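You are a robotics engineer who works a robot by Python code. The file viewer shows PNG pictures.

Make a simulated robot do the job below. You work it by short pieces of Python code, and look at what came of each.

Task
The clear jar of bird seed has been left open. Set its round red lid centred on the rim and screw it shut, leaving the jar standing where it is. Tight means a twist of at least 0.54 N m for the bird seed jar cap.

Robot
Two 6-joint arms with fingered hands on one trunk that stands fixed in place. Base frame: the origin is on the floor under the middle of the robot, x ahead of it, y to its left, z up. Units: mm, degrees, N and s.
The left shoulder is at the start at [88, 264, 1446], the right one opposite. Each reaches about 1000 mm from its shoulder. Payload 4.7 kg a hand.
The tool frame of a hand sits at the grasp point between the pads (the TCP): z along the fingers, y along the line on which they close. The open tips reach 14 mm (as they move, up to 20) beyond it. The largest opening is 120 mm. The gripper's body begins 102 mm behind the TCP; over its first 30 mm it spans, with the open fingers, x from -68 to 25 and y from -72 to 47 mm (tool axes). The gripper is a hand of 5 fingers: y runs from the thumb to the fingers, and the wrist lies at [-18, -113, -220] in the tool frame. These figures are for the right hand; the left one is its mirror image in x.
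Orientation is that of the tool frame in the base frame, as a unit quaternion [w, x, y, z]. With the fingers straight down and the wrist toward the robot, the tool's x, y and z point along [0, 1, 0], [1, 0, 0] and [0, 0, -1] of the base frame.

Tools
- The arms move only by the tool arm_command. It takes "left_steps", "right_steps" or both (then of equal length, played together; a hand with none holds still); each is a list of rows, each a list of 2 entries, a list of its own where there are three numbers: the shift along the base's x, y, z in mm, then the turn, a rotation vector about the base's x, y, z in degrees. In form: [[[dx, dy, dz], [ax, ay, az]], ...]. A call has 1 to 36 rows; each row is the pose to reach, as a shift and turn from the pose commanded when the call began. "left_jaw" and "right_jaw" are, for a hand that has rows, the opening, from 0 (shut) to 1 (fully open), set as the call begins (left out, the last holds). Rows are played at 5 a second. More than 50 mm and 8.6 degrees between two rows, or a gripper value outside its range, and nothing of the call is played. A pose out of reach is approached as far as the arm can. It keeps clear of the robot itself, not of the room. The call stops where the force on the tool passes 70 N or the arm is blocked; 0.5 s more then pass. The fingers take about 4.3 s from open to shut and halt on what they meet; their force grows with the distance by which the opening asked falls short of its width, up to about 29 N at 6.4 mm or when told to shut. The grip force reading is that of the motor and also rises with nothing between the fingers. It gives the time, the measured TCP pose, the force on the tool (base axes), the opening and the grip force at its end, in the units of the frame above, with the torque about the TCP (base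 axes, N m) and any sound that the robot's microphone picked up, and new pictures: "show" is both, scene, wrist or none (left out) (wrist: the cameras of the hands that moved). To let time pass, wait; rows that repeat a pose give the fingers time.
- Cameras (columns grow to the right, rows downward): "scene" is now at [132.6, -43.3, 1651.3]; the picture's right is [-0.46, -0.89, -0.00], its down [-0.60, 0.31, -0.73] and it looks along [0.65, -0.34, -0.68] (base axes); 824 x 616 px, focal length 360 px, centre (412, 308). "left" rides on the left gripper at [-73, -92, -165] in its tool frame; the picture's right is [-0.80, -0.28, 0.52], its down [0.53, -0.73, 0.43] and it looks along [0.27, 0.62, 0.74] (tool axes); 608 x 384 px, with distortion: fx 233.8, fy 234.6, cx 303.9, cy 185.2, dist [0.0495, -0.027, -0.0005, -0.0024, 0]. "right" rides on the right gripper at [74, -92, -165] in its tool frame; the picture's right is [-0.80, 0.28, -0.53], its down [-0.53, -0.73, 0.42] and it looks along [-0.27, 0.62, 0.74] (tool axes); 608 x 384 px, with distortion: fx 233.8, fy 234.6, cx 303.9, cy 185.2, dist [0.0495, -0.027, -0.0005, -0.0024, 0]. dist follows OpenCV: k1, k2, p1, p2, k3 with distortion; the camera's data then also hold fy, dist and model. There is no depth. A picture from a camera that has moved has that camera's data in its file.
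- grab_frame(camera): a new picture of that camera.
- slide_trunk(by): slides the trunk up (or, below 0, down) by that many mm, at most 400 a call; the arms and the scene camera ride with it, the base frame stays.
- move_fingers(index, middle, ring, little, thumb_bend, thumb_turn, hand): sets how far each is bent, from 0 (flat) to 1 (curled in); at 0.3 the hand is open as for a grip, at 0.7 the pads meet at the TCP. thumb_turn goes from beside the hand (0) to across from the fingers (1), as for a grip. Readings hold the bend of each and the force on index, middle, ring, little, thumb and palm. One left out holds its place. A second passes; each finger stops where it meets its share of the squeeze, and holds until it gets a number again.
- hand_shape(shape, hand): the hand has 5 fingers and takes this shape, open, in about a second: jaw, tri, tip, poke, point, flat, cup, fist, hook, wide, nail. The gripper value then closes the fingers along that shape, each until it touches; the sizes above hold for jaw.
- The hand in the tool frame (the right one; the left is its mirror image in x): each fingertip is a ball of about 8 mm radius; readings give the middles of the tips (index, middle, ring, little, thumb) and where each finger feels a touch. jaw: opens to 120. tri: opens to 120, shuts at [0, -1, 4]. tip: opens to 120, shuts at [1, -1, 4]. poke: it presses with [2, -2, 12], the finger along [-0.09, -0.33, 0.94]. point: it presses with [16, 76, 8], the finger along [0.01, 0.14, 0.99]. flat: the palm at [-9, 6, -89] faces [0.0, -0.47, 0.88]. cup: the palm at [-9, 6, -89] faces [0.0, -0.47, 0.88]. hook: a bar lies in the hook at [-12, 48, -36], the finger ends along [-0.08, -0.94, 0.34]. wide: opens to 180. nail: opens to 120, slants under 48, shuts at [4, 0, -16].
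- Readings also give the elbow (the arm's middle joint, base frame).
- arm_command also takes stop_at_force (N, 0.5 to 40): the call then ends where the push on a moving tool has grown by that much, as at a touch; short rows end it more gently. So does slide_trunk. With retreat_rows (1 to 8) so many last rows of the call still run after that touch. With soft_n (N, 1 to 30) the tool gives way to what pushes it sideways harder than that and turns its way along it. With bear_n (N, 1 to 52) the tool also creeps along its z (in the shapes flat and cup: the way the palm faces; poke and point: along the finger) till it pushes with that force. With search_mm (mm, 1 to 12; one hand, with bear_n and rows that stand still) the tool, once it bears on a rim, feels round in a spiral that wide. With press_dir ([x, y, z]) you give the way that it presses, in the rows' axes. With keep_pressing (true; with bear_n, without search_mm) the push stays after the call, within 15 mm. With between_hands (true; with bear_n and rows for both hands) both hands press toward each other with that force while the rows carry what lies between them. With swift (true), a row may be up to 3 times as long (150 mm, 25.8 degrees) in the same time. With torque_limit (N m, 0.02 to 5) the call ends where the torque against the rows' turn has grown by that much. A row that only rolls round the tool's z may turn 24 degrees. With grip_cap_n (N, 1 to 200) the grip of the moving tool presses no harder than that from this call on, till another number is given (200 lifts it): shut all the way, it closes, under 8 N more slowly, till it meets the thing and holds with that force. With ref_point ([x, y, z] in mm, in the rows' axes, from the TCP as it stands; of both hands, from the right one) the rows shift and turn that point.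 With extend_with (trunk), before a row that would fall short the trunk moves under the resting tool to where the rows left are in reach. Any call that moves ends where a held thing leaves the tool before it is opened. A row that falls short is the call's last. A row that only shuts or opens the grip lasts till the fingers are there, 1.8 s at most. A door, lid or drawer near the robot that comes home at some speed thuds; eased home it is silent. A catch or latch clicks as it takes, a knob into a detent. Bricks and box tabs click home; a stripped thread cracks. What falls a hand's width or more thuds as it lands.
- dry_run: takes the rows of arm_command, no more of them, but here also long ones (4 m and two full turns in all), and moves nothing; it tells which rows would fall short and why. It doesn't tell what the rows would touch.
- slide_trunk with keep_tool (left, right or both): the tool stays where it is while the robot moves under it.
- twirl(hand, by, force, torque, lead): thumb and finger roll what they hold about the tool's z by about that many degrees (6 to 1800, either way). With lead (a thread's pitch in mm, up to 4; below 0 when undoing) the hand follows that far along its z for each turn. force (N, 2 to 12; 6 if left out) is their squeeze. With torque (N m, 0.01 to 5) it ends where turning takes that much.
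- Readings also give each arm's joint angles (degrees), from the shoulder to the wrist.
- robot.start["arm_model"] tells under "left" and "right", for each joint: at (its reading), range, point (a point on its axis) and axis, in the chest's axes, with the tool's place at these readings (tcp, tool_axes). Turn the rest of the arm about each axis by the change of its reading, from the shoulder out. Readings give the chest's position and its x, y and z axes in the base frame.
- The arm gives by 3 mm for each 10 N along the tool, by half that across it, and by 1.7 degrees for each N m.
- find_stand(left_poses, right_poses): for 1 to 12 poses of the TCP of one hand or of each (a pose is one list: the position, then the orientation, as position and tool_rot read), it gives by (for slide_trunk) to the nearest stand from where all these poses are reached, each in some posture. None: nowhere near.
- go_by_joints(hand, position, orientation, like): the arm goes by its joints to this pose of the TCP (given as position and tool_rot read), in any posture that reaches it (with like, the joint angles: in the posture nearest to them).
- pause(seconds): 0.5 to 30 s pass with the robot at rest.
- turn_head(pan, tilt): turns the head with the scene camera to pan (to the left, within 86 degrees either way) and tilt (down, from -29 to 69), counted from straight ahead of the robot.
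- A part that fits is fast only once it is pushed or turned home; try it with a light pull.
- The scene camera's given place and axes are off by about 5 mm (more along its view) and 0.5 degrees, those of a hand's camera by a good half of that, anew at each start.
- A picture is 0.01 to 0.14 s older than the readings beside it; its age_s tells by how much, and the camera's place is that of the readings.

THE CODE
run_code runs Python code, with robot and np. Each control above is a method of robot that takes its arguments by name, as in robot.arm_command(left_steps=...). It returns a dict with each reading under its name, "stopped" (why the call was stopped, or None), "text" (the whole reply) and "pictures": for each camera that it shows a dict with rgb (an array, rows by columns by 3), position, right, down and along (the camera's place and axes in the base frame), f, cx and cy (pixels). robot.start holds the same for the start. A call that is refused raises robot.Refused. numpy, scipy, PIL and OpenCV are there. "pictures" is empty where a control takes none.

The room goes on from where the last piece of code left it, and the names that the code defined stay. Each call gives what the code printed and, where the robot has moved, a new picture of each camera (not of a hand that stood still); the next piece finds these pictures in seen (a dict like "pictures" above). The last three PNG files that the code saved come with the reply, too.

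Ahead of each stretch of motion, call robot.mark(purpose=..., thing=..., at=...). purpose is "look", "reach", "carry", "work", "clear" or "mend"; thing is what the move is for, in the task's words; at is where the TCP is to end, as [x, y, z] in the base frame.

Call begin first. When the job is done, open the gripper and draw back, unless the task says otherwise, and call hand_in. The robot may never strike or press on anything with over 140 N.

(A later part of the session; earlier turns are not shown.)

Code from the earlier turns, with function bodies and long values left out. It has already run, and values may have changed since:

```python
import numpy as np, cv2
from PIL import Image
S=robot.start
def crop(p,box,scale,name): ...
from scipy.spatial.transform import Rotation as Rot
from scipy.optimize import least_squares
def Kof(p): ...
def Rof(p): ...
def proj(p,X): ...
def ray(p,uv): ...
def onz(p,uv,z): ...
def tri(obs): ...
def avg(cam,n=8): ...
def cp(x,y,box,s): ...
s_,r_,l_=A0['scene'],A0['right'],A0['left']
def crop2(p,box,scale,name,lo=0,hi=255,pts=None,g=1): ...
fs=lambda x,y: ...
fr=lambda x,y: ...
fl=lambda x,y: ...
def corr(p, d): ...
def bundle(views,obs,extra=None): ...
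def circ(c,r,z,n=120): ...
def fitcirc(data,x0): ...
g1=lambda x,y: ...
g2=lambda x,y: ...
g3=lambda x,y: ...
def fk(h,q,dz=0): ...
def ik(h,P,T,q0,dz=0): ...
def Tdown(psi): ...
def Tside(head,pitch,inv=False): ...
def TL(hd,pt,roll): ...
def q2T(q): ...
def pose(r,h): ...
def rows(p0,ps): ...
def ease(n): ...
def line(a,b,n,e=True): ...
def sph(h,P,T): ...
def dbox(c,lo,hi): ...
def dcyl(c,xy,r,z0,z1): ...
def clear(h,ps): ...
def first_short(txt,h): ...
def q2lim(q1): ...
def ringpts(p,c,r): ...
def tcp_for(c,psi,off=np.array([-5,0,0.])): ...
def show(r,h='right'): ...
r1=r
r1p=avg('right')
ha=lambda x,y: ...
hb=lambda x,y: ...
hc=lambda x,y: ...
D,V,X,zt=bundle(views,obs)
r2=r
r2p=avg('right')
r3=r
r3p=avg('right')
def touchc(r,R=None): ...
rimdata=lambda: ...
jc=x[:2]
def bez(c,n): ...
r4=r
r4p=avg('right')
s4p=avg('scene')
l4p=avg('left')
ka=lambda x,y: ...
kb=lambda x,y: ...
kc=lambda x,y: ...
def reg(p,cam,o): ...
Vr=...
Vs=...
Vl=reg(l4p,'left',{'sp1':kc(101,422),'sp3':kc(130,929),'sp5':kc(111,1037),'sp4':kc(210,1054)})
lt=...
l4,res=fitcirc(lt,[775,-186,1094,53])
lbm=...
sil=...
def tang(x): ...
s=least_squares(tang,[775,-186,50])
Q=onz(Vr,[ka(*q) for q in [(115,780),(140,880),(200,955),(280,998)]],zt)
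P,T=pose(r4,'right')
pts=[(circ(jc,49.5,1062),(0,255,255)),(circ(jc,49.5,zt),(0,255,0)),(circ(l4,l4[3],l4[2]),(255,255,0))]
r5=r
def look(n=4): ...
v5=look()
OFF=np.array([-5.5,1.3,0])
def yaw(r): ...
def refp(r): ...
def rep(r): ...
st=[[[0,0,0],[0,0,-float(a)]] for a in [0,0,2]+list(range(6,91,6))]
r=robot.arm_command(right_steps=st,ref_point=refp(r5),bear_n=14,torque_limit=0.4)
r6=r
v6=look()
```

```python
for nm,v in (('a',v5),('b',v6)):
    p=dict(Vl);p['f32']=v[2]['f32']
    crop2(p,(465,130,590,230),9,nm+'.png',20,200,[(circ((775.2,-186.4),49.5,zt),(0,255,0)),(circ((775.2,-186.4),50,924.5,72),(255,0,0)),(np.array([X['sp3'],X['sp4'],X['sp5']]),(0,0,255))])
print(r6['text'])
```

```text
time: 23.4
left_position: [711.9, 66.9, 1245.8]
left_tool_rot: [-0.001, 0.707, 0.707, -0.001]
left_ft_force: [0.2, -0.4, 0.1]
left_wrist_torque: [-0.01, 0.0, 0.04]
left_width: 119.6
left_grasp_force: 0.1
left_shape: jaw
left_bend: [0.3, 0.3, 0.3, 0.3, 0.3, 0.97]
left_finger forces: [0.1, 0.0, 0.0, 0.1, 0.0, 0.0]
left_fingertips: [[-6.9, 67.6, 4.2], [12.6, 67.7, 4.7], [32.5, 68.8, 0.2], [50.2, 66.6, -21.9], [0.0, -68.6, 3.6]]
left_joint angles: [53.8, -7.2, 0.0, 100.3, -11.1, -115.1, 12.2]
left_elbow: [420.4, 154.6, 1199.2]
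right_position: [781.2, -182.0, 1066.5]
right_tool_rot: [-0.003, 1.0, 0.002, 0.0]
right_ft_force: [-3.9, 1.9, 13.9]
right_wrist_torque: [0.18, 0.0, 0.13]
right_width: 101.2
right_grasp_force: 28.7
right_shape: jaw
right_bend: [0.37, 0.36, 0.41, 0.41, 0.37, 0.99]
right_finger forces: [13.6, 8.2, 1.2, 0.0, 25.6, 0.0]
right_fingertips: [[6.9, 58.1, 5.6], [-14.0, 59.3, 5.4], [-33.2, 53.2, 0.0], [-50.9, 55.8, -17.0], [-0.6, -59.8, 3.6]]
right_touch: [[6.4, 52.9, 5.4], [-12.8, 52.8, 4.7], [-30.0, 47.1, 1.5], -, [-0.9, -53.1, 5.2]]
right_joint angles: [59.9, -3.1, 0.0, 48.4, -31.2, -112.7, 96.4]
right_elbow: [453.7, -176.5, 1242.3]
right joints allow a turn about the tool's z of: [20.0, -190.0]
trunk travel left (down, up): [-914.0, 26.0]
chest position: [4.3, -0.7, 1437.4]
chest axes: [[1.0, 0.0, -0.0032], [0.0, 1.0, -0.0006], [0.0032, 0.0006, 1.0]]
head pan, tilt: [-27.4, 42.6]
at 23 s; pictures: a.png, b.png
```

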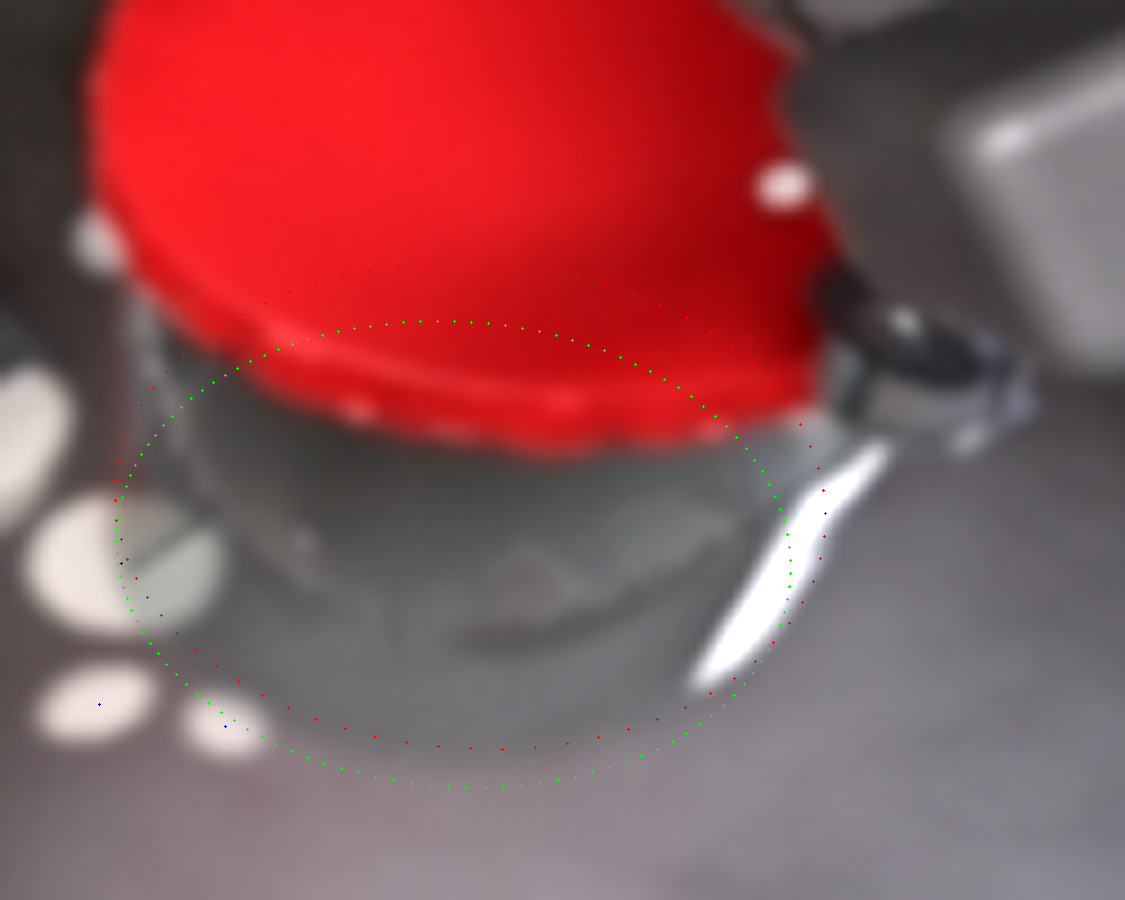

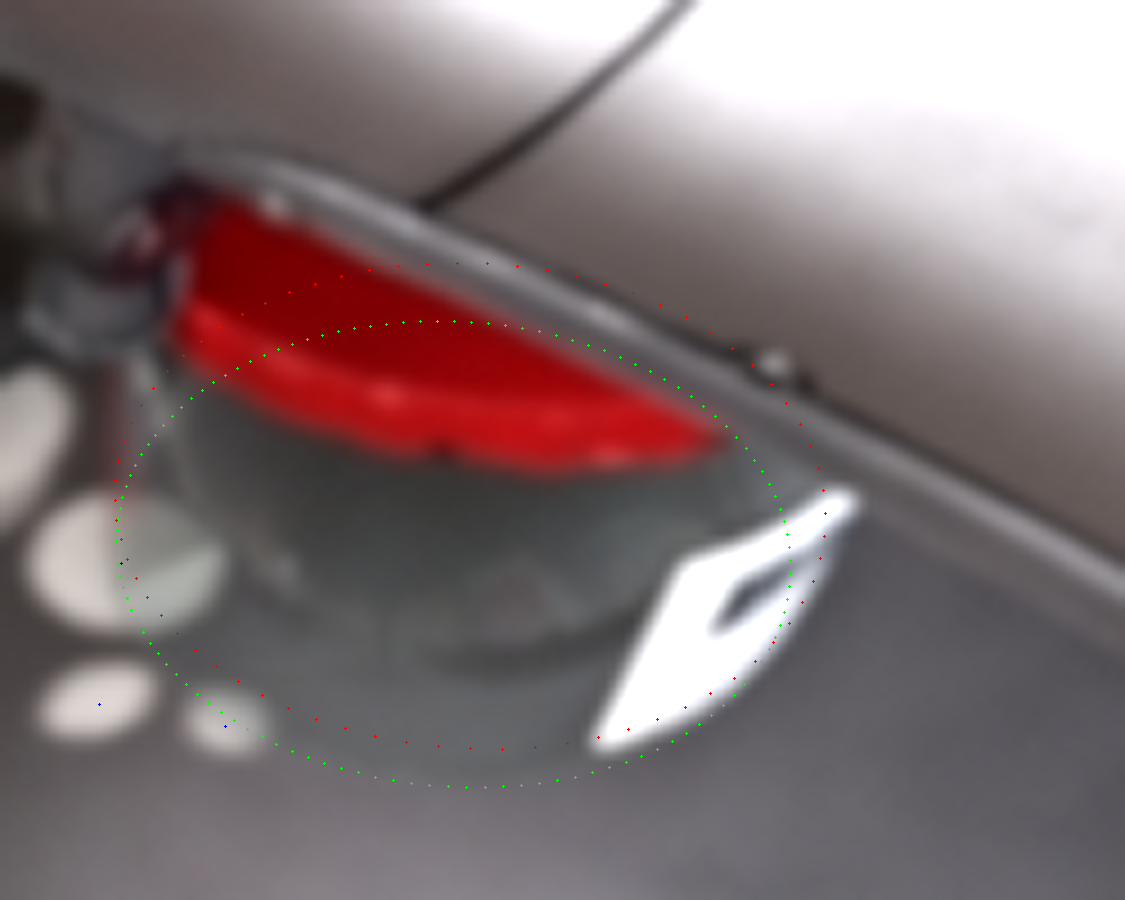

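```python
robot.mark(purpose='reach',thing='red lid',at=[775,-180,1065])
r=robot.arm_command(right_steps=[[[-0.5,0,2],[0,0,0]]]+[[[-1,0,4],[0,0,0]]]*4,right_jaw=1);rep(r);r7=r
v7=look()
p=dict(Vl);p['f32']=v7[2]['f32']
crop2(p,(465,130,590,230),9,'d.png',20,200,[(circ((775.2,-186.4),49.5,zt),(0,255,0)),(circ((775.2,-186.4),50,924.5,72),(255,0,0)),(np.array([X['sp3'],X['sp4'],X['sp5']]),(0,0,255))])
```

```text
t 24.9 stopped None
  position [780.9, -183.3, 1064.3]
  tool_rot [0.0, 1.0, 0.0, -0.001]
  ft_force [-0.3, -0.9, -0.5]
  wrist_torque [-0.01, -0.02, 0.01]
  width 114.2
  grasp_force 0.1
  finger forces [0.0, 0.0, 0.0, 0.0, 0.0, 0.1]
  fingertips [[7.3, 66.7, 4.0], [-13.0, 67.4, 4.1], [-33.2, 68.6, 1.0], [-51.5, 67.2, -21.7], [-0.3, -69.3, 1.7]]
  joint angles [59.3, -3.2, 0.0, 49.4, -31.9, -113.3, 96.3]
  yaw -90.0 centre [ 775.4 -184.6 1064.3] mean [-0.1, 0.0, 0.39] touch None
at 25 s; pictures: scene, right, all.png, d.png
```

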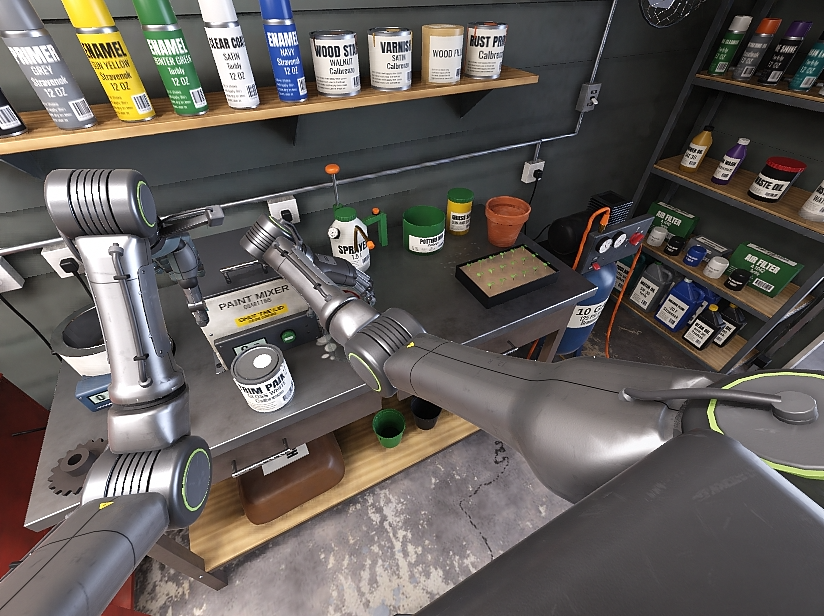

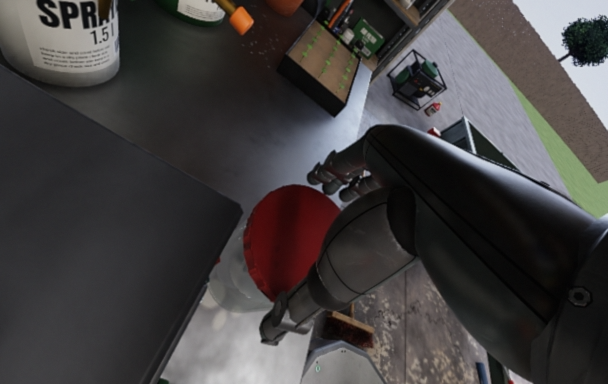

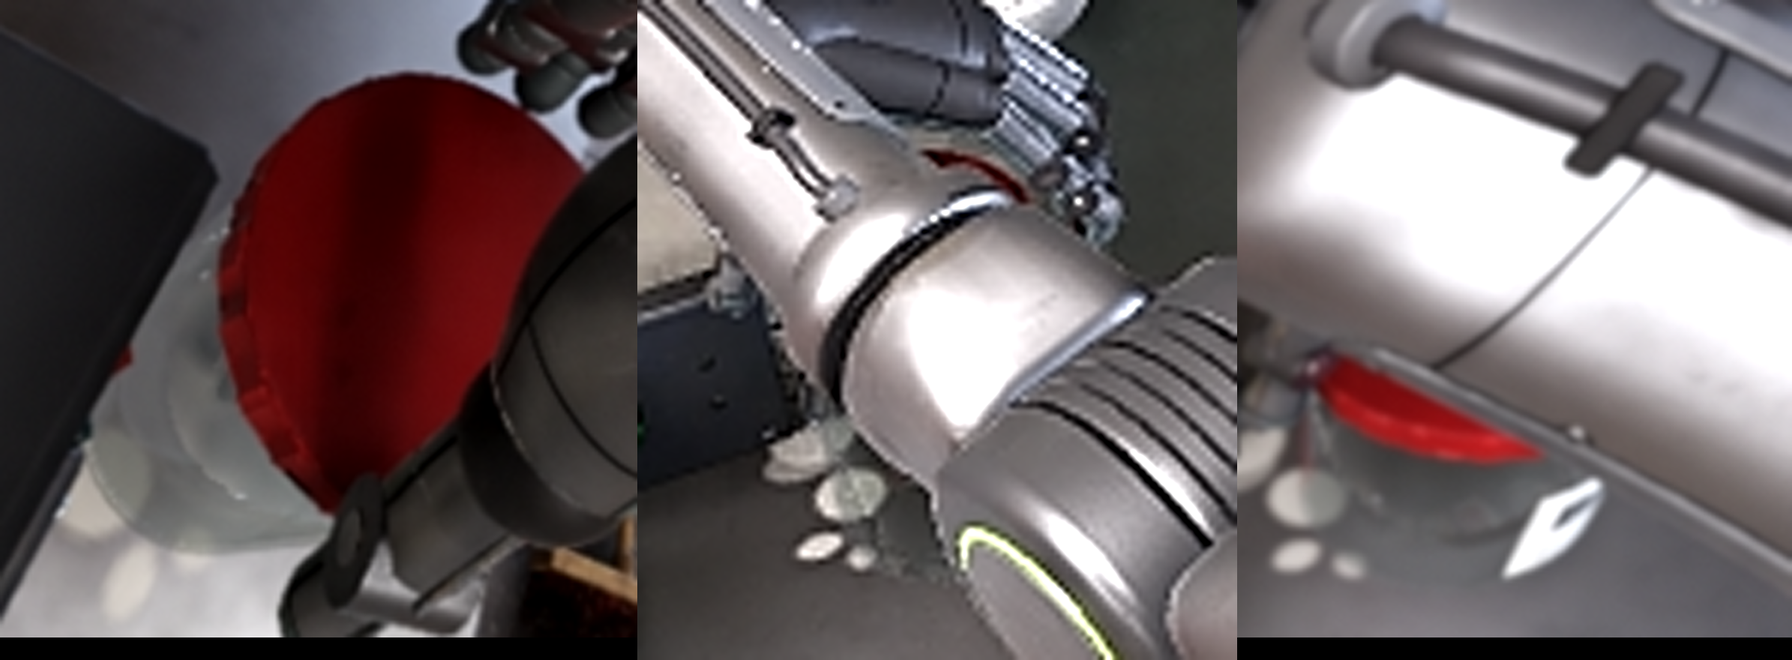

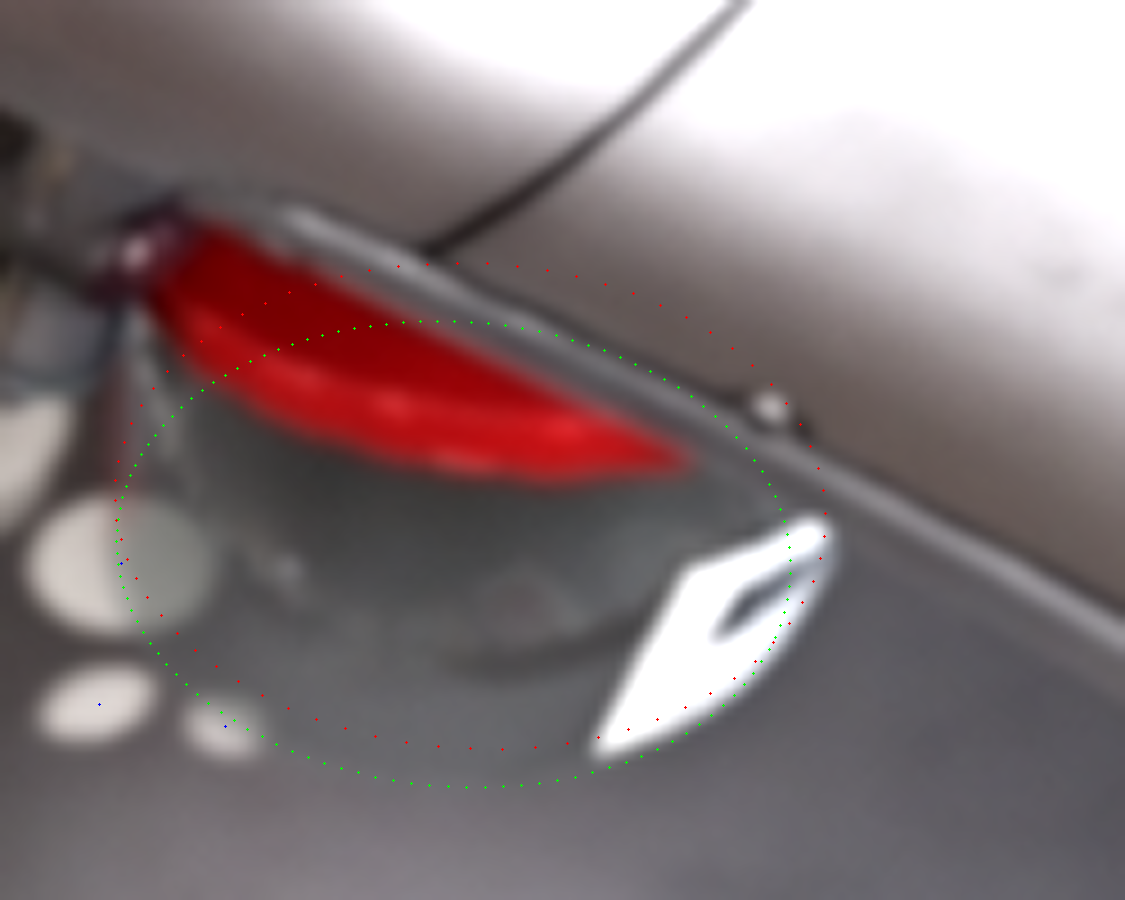

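```python
# camera in tool frame, averaged over the readings so far
cs=[(S,r_),(r1,r1p),(r2,r2p),(r3,r3p),(r4,r4p),(r5,v5[0]),(r6,v6[0]),(r7,v7[0])]
pp=[];RR=[]
for rr,p in cs:
    P,T=pose(rr,'right');pp.append(T.T@(p['position']-P));RR.append(Rof(p)@T)
print(np.array(pp))
Rm=Rot.from_matrix(RR).mean().as_matrix()
CT=dict(r_);CT['position']=np.mean(pp,0);CT['right'],CT['down'],CT['along']=Rm;CT=corr(CT,D['right'])
from scipy.ndimage import map_coordinates
def lidfit(p,ztop,R=53.3,H=17.5):
    a=p['f32'];red=(a[...,0]-.5*(a[...,1]+a[...,2]))
    c=np.array([290,235.]);out=[]
    for ang in np.r_[np.arange(125,200,3),np.arange(235,312,3)]:
        d=np.array([np.cos(np.radians(ang)),np.sin(np.radians(ang))]);t=np.arange(30,70,.1)
        v=map_coordinates(red,[c[1]+d[1]*t,c[0]+d[0]*t],order=1)
        k=np.where(v>0.25*v[:30].mean())[0][-1]
        if k>len(t)-25 or k<30: continue
        lvl=.5*(v[k-25]+v[k+20]);k=k-25+np.where(v[k-25:k+20]>lvl)[0][-1];out.append((ang,*(c+d*t[k])))
    out=np.array(out);Q=np.vstack([onz(CT,out[out[:,0]<220,1:],ztop+H),onz(CT,out[out[:,0]>220,1:],ztop)])
    s=least_squares(lambda x:np.hypot(Q[:,0]-x[0],Q[:,1]-x[1])-R,[0,0],loss='soft_l1',f_scale=.5)
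    return s.x.round(2),s.fun.std().round(2)
for nm,p,z in [('r3',r3p,.5),('r4',r4p,.5),('r5',v5[0],.5),('r6',v6[0],0),('r7',v7[0],-2.5)]: print(nm,lidfit(p,z),lidfit(p,z+1.5))
```

```text
[[  74.49  -91.85 -164.43]
 [  71.41  -91.93 -167.06]
 [  72.46  -92.9  -165.4 ]
 [  73.59  -92.09 -165.21]
 [  72.73  -91.66 -165.44]
 [  73.66  -93.36 -164.94]
 [  72.57  -92.21 -166.55]
 [  72.77  -91.2  -164.45]]
r3 (array([-7.13,  2.08]), np.float64(0.49)) (array([-7.21,  2.98]), np.float64(0.37))
r4 (array([-6.83,  1.77]), np.float64(0.53)) (array([-6.9 ,  2.67]), np.float64(0.43))
r5 (array([-6.64,  1.48]), np.float64(0.49)) (array([-6.7,  2.4]), np.float64(0.39))
r6 (array([-8.37, -0.02]), np.float64(0.51)) (array([-8.47,  0.92]), np.float64(0.42))
r7 (array([-7.75, -1.14]), np.float64(0.57)) (array([-7.84, -0.23]), np.float64(0.47))
at 25 s; pictures: none, as the robot has not moved
```

```python
def back(r,off0,off1,psi1,z1,n=12,dc=(0,0)):
    P,T=pose(r,'right');c=P+T@np.r_[off0,0];psi0=yaw(r);ps=[]
    ts=np.r_[.55,np.arange(1,n-1)+.55,n-.9]/(n-.9)
    for t in ts:
        o=np.array(off0)*(1-t)+np.array(off1)*t
        ps.append(tcp_for([c[0]+dc[0]*t,c[1]+dc[1]*t,P[2]+(z1-P[2])*t],psi0+(psi1-psi0)*t,np.r_[o,0]))
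    return robot.arm_command(right_steps=rows((P,Tdown(psi0)),ps))
r=back(r7,(-7,-1),(-5,1),0,1065);rep(r);r8=r
v8=look(6)
print(lidfit(v8[0],-1.5),lidfit(v8[0],0))
```

```text
t 27.8 stopped None
  position [771.4, -178.9, 1065.1]
  tool_rot [-0.002, 0.707, 0.707, 0.001]
  ft_force [-0.1, 0.4, -0.6]
  wrist_torque [0.03, -0.04, -0.01]
  width 112.9
  grasp_force 0.0
  finger forces [0.0, 0.1, 0.0, 0.0, 0.0, 0.0]
  fingertips [[7.1, 66.1, 3.8], [-13.0, 67.4, 4.1], [-33.2, 68.6, 1.0], [-51.5, 67.2, -21.7], [-0.3, -69.3, 1.7]]
  joint angles [39.7, 3.6, 0.0, 87.5, 0.2, -88.8, 10.9]
  yaw 0.0 centre [ 772.7 -184.4 1065.1] mean None touch None
   
(array([-4.85,  3.93]), np.float64(0.34)) (array([-4.91,  4.9 ]), np.float64(0.24))
at 35 s; pictures: scene, right, all.png
```

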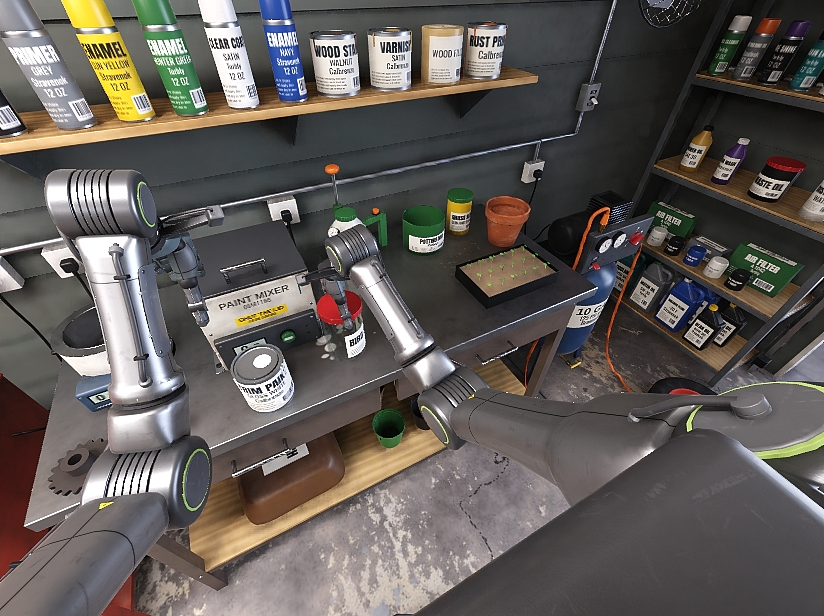

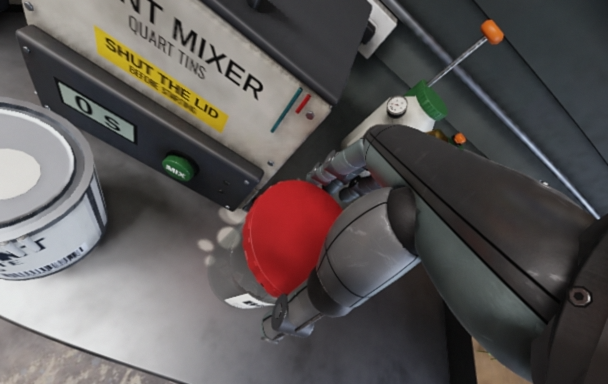

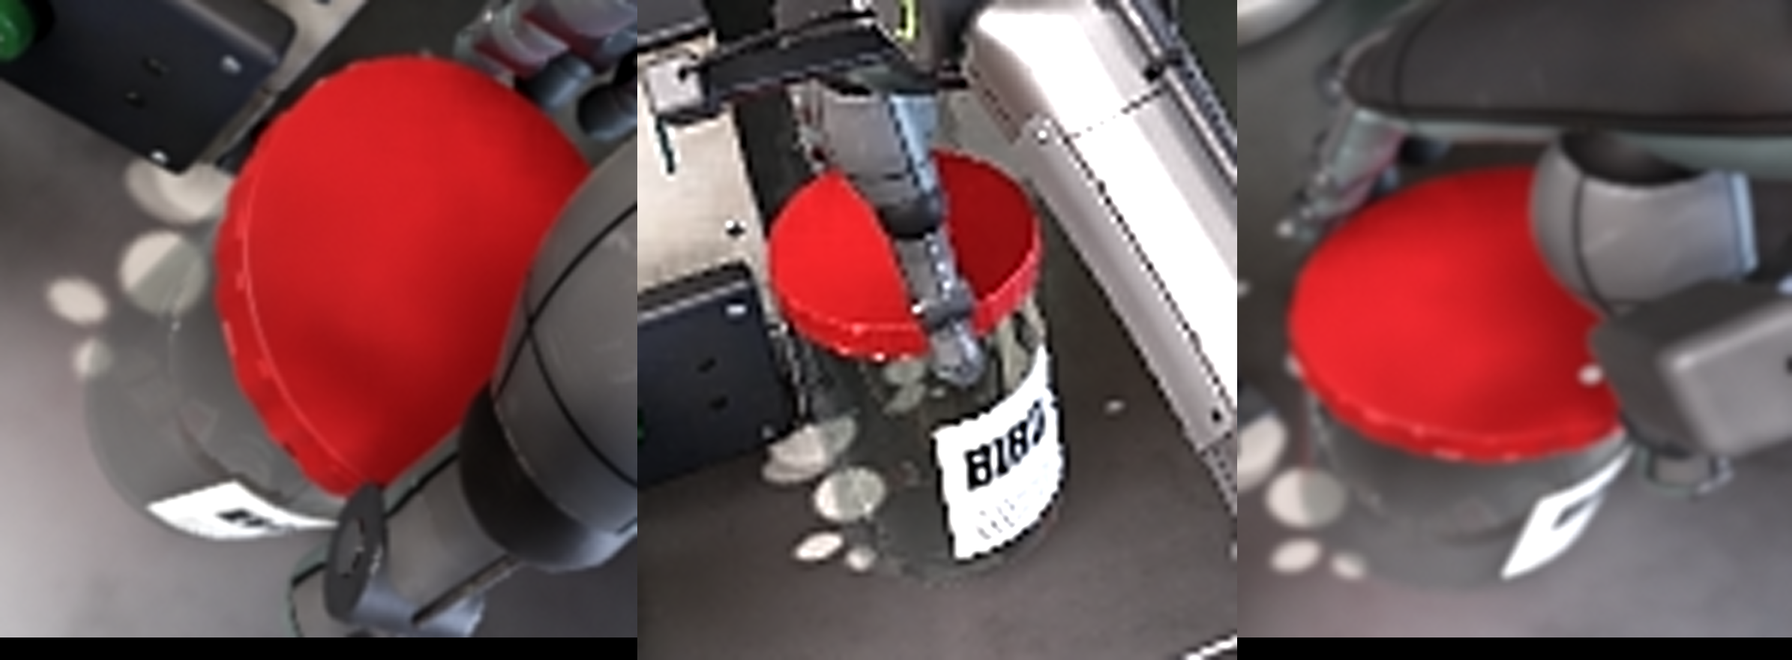

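```python
r=robot.arm_command(right_steps=[[[2.7,0,0],[0,0,0]]]*6,right_jaw=0.7);rep(r);r9=r
robot.mark(purpose='work',thing='red lid',at=[778,-183,1063])
r=robot.arm_command(right_steps=[[[0,0,0],[0,0,0]]]*5,bear_n=26);rep(r);r10=r
v10=look(3)
print(lidfit(v10[0],-3),lidfit(v10[0],-1.5))
```

```text
t 38.6 stopped None
  position [774.0, -179.0, 1064.1]
  tool_rot [-0.002, 0.708, 0.707, 0.0]
  ft_force [-1.0, -0.2, 0.2]
  wrist_torque [-0.01, 0.1, -0.02]
  width 99.1
  grasp_force 29.1
  finger forces [14.4, 8.7, 4.1, 0.1, 27.6, 0.0]
  fingertips [[8.3, 60.4, 4.7], [-13.4, 61.7, 4.4], [-33.1, 55.9, -0.1], [-50.9, 56.6, -16.9], [1.1, -56.1, 3.9]]
  joint angles [40.0, 3.6, 0.0, 86.8, 0.1, -88.4, 11.1]
  yaw -0.1 centre [ 775.3 -184.5 1064.1] mean [0.27, 0.06, 0.01] touch [[6.2, 55.3, 2.8], [-11.6, 55.9, 3.8], [-28.3, 49.9, -0.5], None, [0.0, -50.1, 3.2]]
   
t 39.9 stopped None
  position [776.0, -176.6, 1061.6]
  tool_rot [0.0, 0.708, 0.706, -0.001]
  ft_force [1.0, -1.0, 24.4]
  wrist_torque [-0.09, 0.57, -0.07]
  width 99.3
  grasp_force 29.6
  finger forces [15.1, 8.3, 3.2, 0.1, 26.7, 0.1]
  fingertips [[7.1, 60.5, 4.5], [-14.0, 61.7, 3.9], [-33.5, 55.6, 1.1], [-50.9, 56.6, -16.9], [0.2, -56.3, 4.0]]
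  joint angles [40.3, 3.6, 0.0, 85.4, -0.1, -87.2, 11.1]
  yaw -0.2 centre [ 777.3 -182.1 1061.6] mean [0.98, -0.64, 14.14] touch [[5.3, 54.9, 2.0], [-12.6, 56.0, 3.2], [-30.6, 51.4, 1.3], None, [-1.9, -49.9, 2.3]]
   
(array([-5.63,  4.97]), np.float64(0.58)) (array([-5.69,  5.92]), np.float64(0.51))
at 40 s; pictures: scene, right, all.png
```

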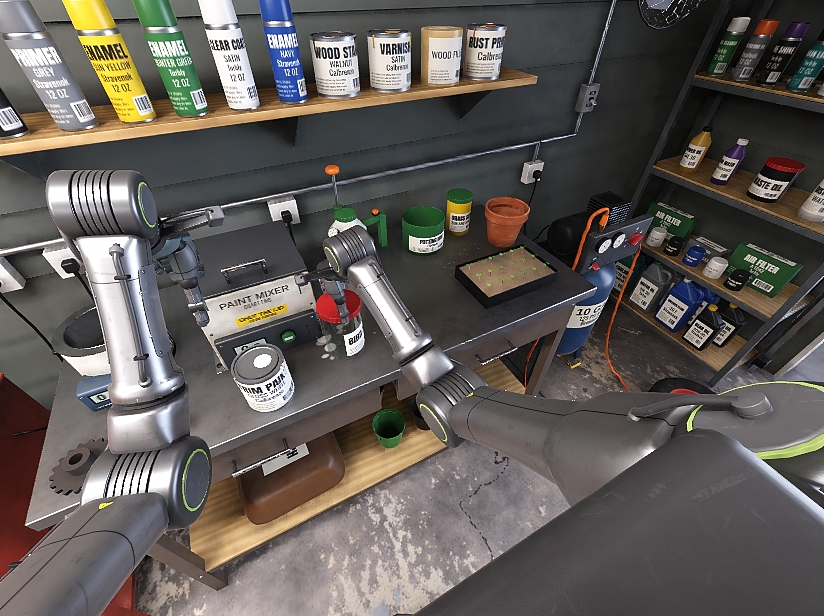

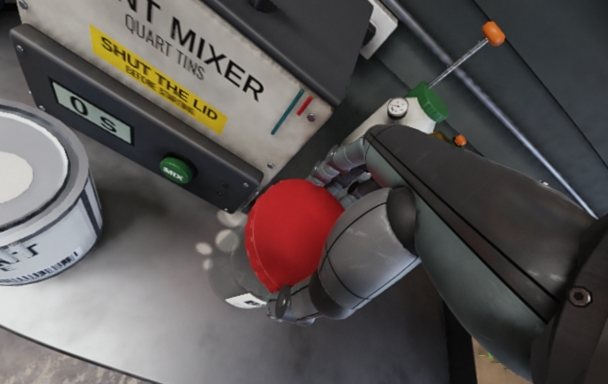

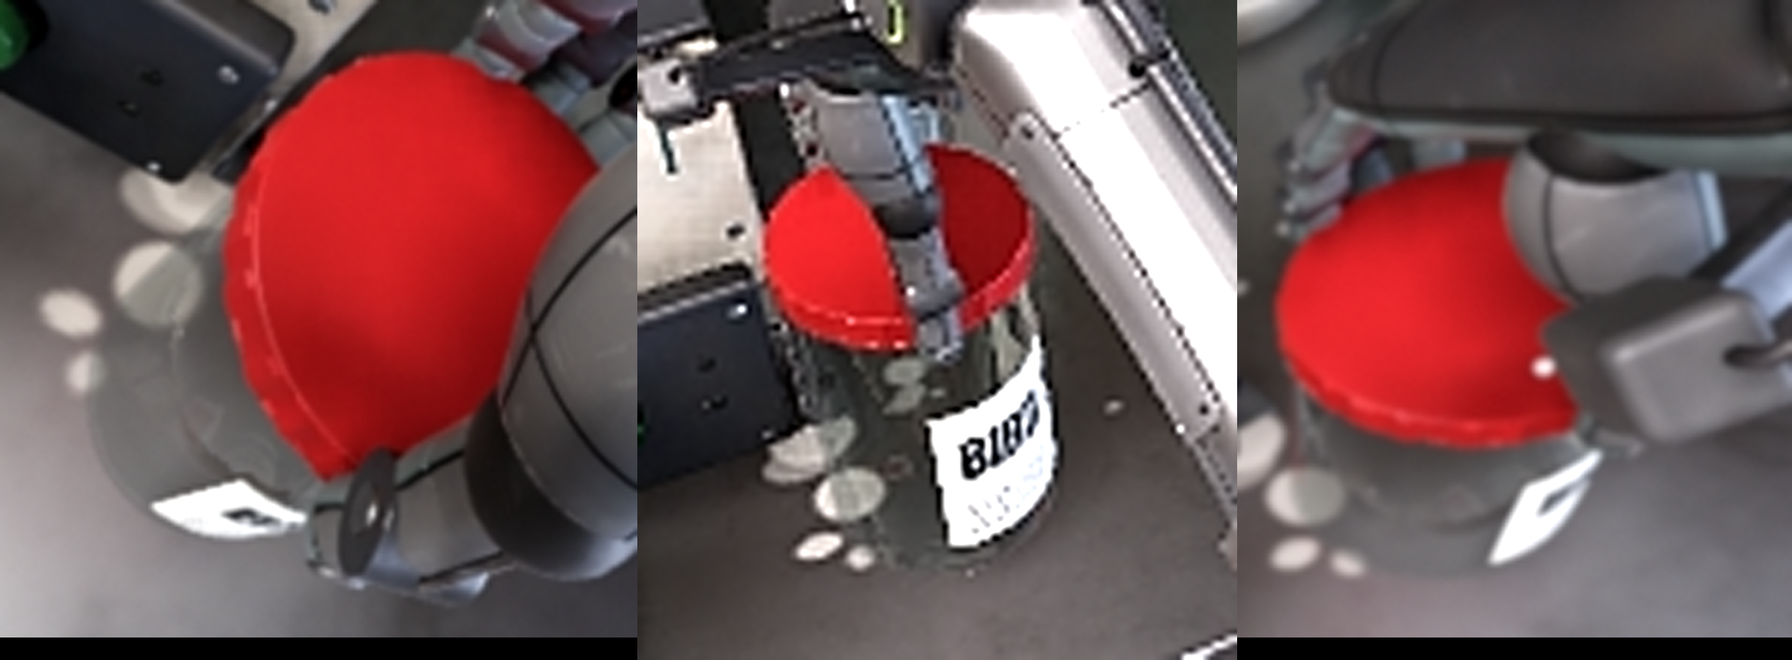

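```python
OFF=np.array([-3.8,2.9,0])
def cop(r):
    F=np.array(r['right_ft_force']);M=np.array(r['right_wrist_torque']);o=np.array(refp(r))/1000;N=F[2]+2
    e=np.array([(-0.16*F[0]-M[1]-o[0]*F[2])/N,(M[0]-0.16*F[1]-o[1]*F[2])/N])*1000
    return 'cop',e.round(0),'Mz',round(M[2]-(o[0]*F[1]-o[1]*F[0]),2)
def turn(r,angs,shift=(0,0),tilt=(0,0),pre=(0,0),bear=28,lim=0.45):
    st=[]
    for i,a in enumerate(angs):
        k=min(1,(i+1)/2);f=a/angs[-1] if angs[-1] else 0
        Rr=Rot.from_rotvec([0,0,-np.radians(a)])*Rot.from_rotvec(np.radians([tilt[0]*k,tilt[1]*k,0]))
        st.append([[pre[0]*k+shift[0]*f,pre[1]*k+shift[1]*f,0],[float(v) for v in np.degrees(Rr.as_rotvec())]])
    return robot.arm_command(right_steps=st,ref_point=refp(r),bear_n=bear,torque_limit=lim)
r=turn(r10,[1,3,7,12,18,24,30,36,42,45],shift=(0.8,0.2),tilt=(0,0.8));rep(r);print(cop(r));r11=r
v11=look(3)
```

```text
t 42.4 stopped None
  position [781.6, -176.0, 1060.6]
  tool_rot [-0.005, 0.922, 0.388, 0.002]
  ft_force [0.0, 0.2, 28.4]
  wrist_torque [0.03, 0.26, 0.13]
  width 99.5
  grasp_force 29.3
  finger forces [14.4, 9.1, 3.7, 0.1, 27.4, 0.1]
  fingertips [[8.3, 61.0, 4.7], [-12.4, 62.4, 4.0], [-33.5, 55.6, 1.1], [-50.9, 56.6, -16.9], [-1.5, -56.4, 4.7]]
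  joint angles [45.9, -3.8, 0.0, 75.1, -28.9, -96.8, 50.8]
  yaw -44.4 centre [ 781.  -180.7 1060.5] mean None touch [[5.7, 54.9, 2.3], [-12.1, 55.6, 4.2], [-30.2, 51.1, -1.0], None, [-3.1, -50.2, 2.2]]
   
('cop', array([-8.,  4.]), 'Mz', np.float64(0.13))
at 42 s; pictures: scene, right, all.png
```

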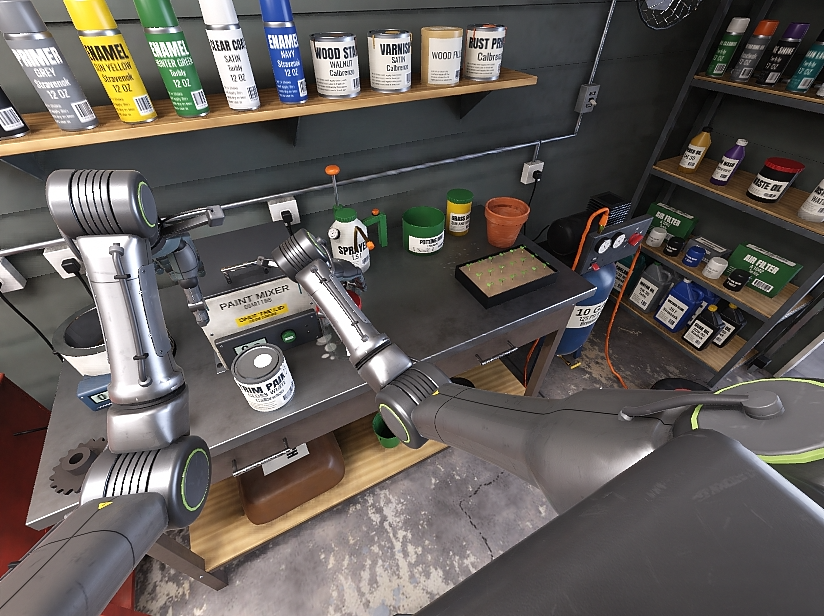

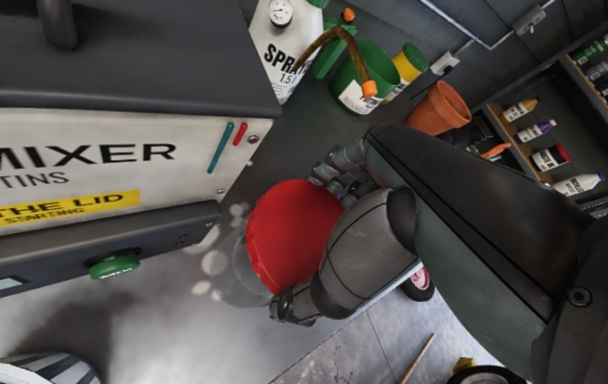

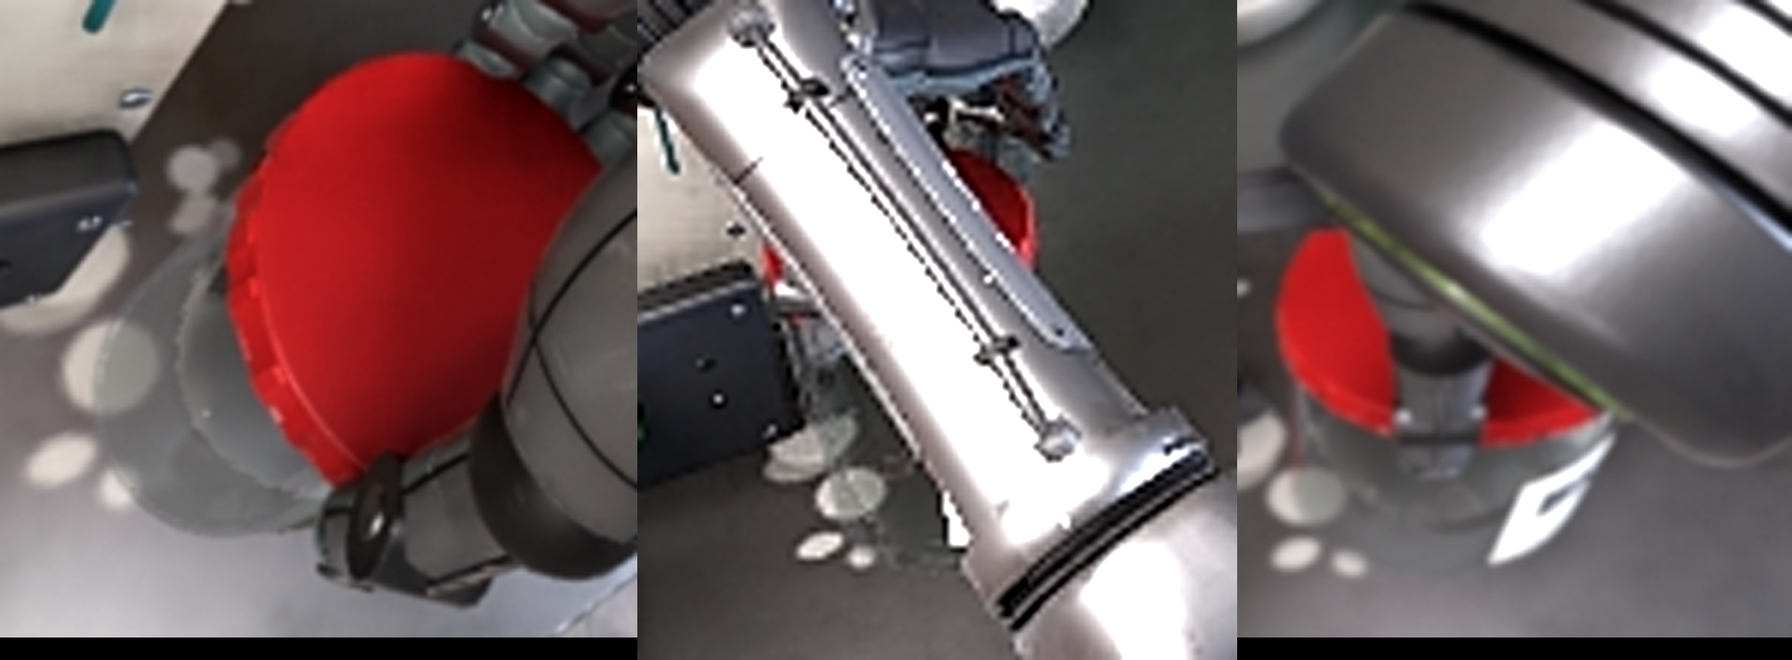

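```python
r=turn(r11,[3,9,15,21,27,33,39,45,48],shift=(0.3,0),lim=0.35);rep(r);print(cop(r));r12=r
v12=look(3);print(lidfit(v12[0],-3))
```

```text
t 45.1 stopped None
  position [786.3, -178.8, 1060.6]
  tool_rot [-0.007, 1.0, -0.024, 0.005]
  ft_force [-1.0, -1.8, 28.5]
  wrist_torque [-0.08, 0.16, 0.12]
  width 99.5
  grasp_force 28.6
  finger forces [15.0, 9.6, 3.7, 0.1, 26.5, 0.0]
  fingertips [[8.3, 61.0, 4.7], [-12.4, 62.4, 4.0], [-33.5, 55.6, 1.1], [-50.9, 56.6, -16.9], [-1.5, -56.4, 4.7]]
  joint angles [62.0, -2.9, 0.0, 42.8, -29.1, -111.2, 101.7]
  yaw -92.7 centre [ 782.4 -181.5 1060.5] mean None touch [[6.0, 55.4, 1.9], [-12.4, 56.4, 3.9], [-29.7, 50.5, -0.4], None, [-2.7, -50.2, 2.6]]
   
('cop', array([4., 9.]), 'Mz', np.float64(0.12))
(array([-7.21,  5.41]), np.float64(2.49))
at 45 s; pictures: scene, right, all.png
```

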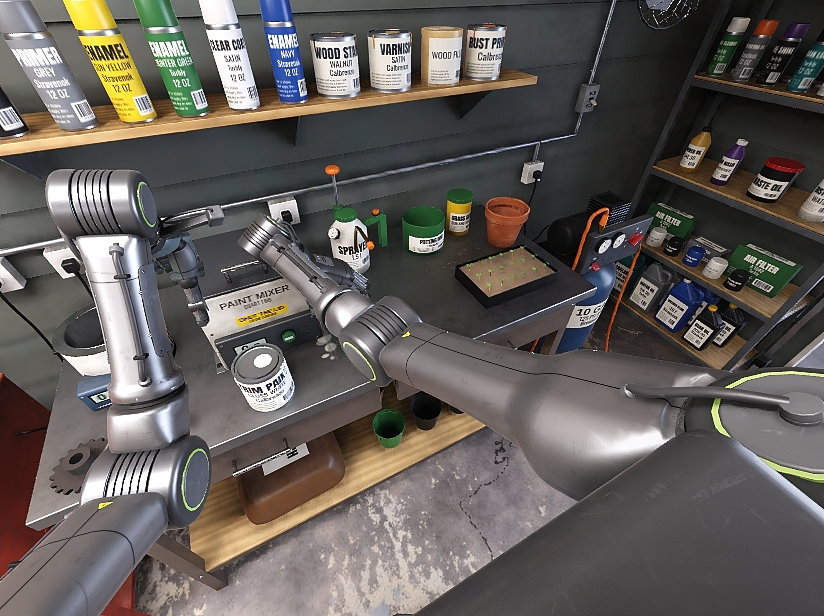

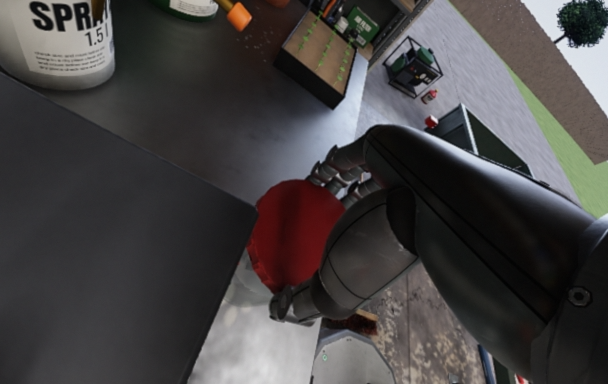

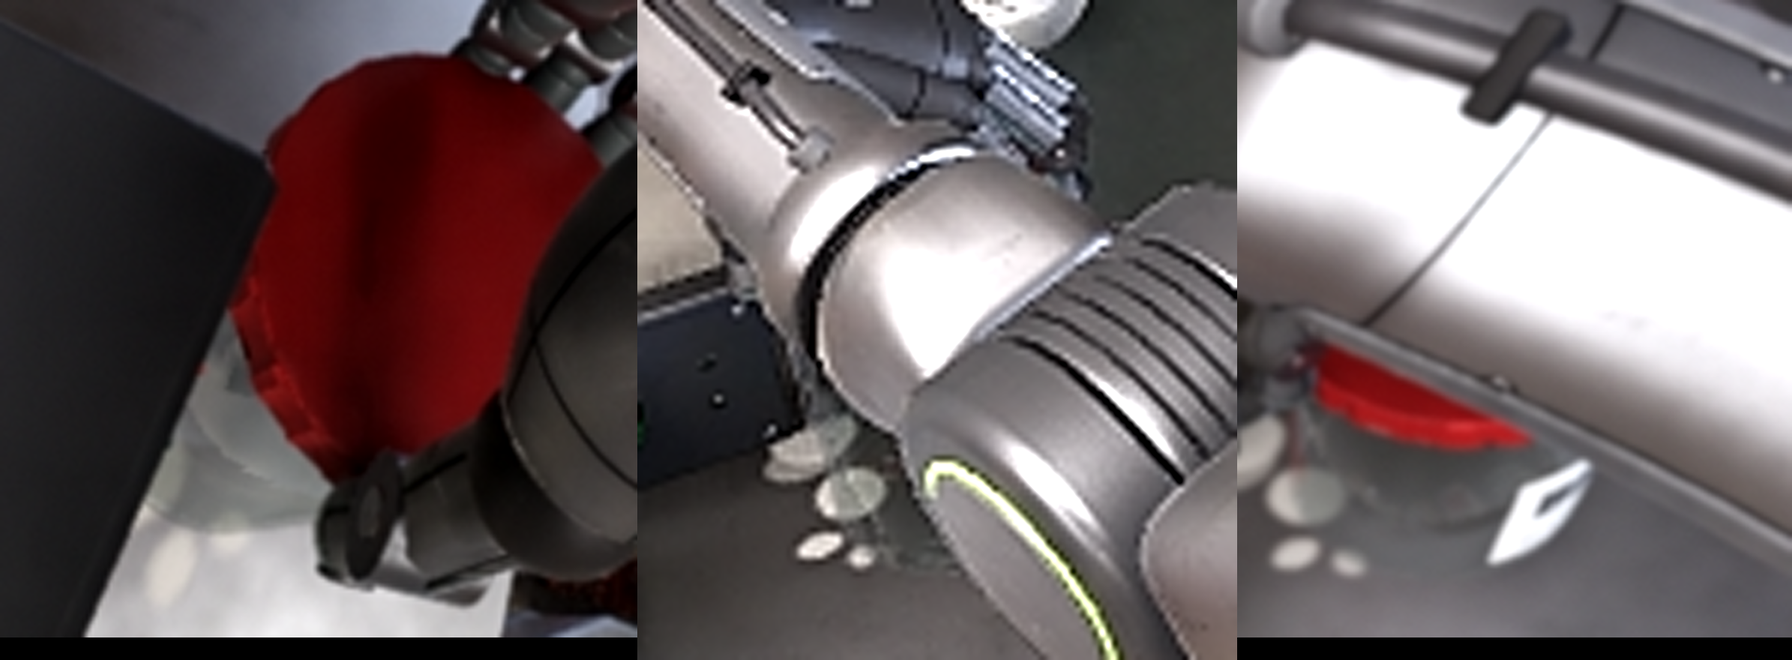

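```python
robot.mark(purpose='reach',thing='red lid',at=[778,-177,1062])
r=robot.arm_command(right_steps=[[[-0.3,0.6,6],[0,0,0]],[[-0.5,1,11.5],[0,0,0]]]);print(r['right_position'],r['right_ft_force'])
r=robot.arm_command(right_steps=[[[0,0,0.5],[0,0,0]]]+[[[0,-1,1],[0,0,0]]]*3,right_jaw=1);rep(r);r13=r
p=avg('right',2);print(lidfit(p,-3))
```

```text
[784.6, -178.5, 1061.5] [0.6, -2.0, 9.5]
t 53.5 stopped None
  position [784.4, -179.1, 1056.5]
  tool_rot [-0.008, 1.0, -0.024, 0.002]
  ft_force [0.7, -0.1, 0.4]
  wrist_torque [0.01, -0.02, 0.01]
  width 113.5
  grasp_force 0.0
  finger forces [0.0, 0.0, 0.0, 0.0, 0.0, 0.0]
  fingertips [[7.0, 66.0, 3.8], [-13.2, 68.1, 4.5], [-32.9, 69.0, -0.1], [-50.9, 64.8, -21.2], [0.2, -68.7, 2.0]]
  joint angles [60.6, -3.1, 0.0, 45.7, -29.7, -112.6, 100.8]
  yaw -92.7 centre [ 780.5 -181.8 1056.4] mean [0.07, -0.01, 0.28] touch None
   
(array([-5.97,  0.37]), np.float64(1.72))
at 54 s; pictures: scene, right
```

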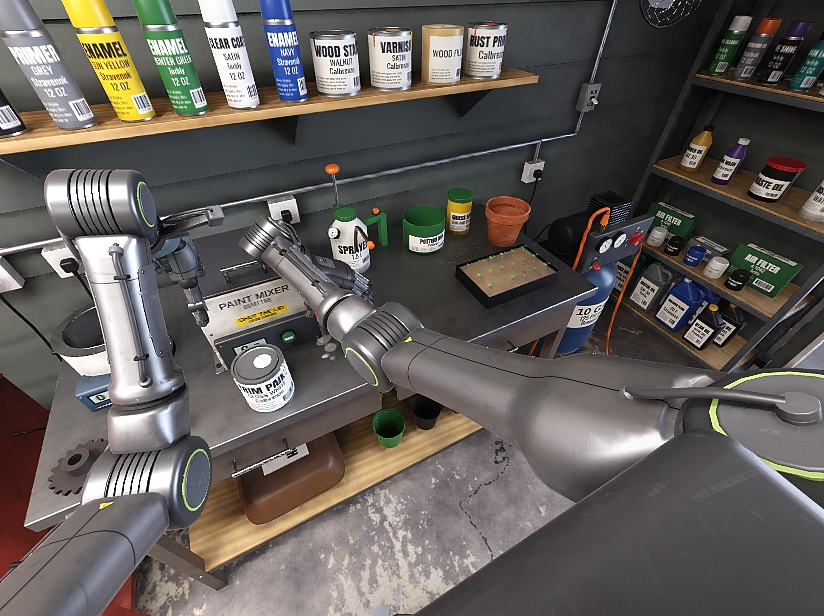

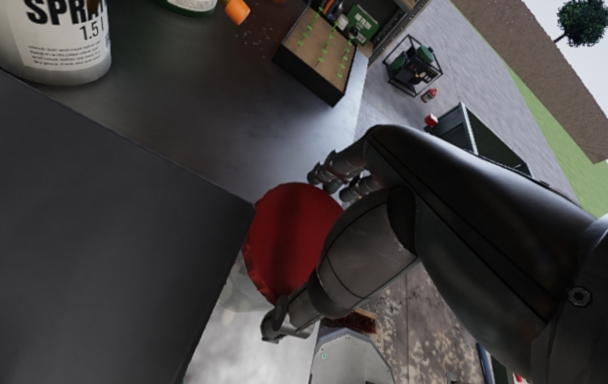

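```python
v13=look(4)
def lidfit(p,ztop,R=53.3,H=17.5,angs=np.r_[np.arange(125,200,3),np.arange(235,312,3)],verbose=False):
    a=p['f32'];red=(a[...,0]-.5*(a[...,1]+a[...,2]))
    c=np.array([290,235.]);out=[]
    for ang in angs:
        d=np.array([np.cos(np.radians(ang)),np.sin(np.radians(ang))]);t=np.arange(30,80,.1)
        v=map_coordinates(red,[c[1]+d[1]*t,c[0]+d[0]*t],order=1)
        k=np.where(v>0.25*v[:30].mean())[0][-1]
        if k>len(t)-25 or k<30: continue
        lvl=.5*(v[k-25]+v[k+20]);k=k-25+np.where(v[k-25:k+20]>lvl)[0][-1];out.append((ang,*(c+d*t[k])))
    out=np.array(out);Q=np.vstack([onz(CT,out[out[:,0]<220,1:],ztop+H),onz(CT,out[out[:,0]>220,1:],ztop)])
    s=least_squares(lambda x:np.hypot(Q[:,0]-x[0],Q[:,1]-x[1])-R,[0,0],loss='soft_l1',f_scale=.5)
    return s.x.round(2),s.fun.std().round(2)
A90=np.r_[np.arange(112,165,3),np.arange(240,320,3)]
for z in [-9,-7,-5,-3]: print(z,lidfit(v13[0],z,angs=A90),lidfit(v12[0],z,angs=A90))
def lab(v):
    # label's lower corner in the left camera, relative to a paint spot
    g=v[2]['f32'].mean(2)
    w=g[203:215,468:483];w=np.clip(w-(w.min()+w.max())/2,0,None);yy,xx=np.mgrid[203:215,468:483];sp=np.array([(w*xx).sum(),(w*yy).sum()])/w.sum()
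    return sp
ims=[]
for v in (v5,v8,v12,v13):
    p=dict(Vl);d=proj(Vl,X['sp5'])[0]-lab(v)
    p['f32']=cv2.warpAffine(v[2]['f32'],np.array([[1,0,d[0]],[0,1,d[1]]]),(608,384))
    crop2(p,(465,130,590,230),6,'t.png',20,200,[(circ((775.2,-186.4),49.5,zt),(0,255,0)),(circ((775.2,-186.4),50,924.5,72),(255,0,0))]);ims.append(np.array(Image.open('t.png')))
Image.fromarray(np.vstack([np.hstack(ims[:2]),np.hstack(ims[2:])])).save('t.png')
```

```text
-9 (array([-5.22, -3.44]), np.float64(1.35)) (array([-6.8 ,  1.53]), np.float64(1.88))
-7 (array([-5.25, -2.17]), np.float64(1.29)) (array([-6.78,  2.73]), np.float64(1.75))
-5 (array([-5.31, -0.91]), np.float64(1.29)) (array([-6.79,  4.01]), np.float64(1.66))
-3 (array([-5.37,  0.28]), np.float64(1.35)) (array([-6.86,  5.33]), np.float64(1.64))
at 61 s; pictures: all.png, t.png
```

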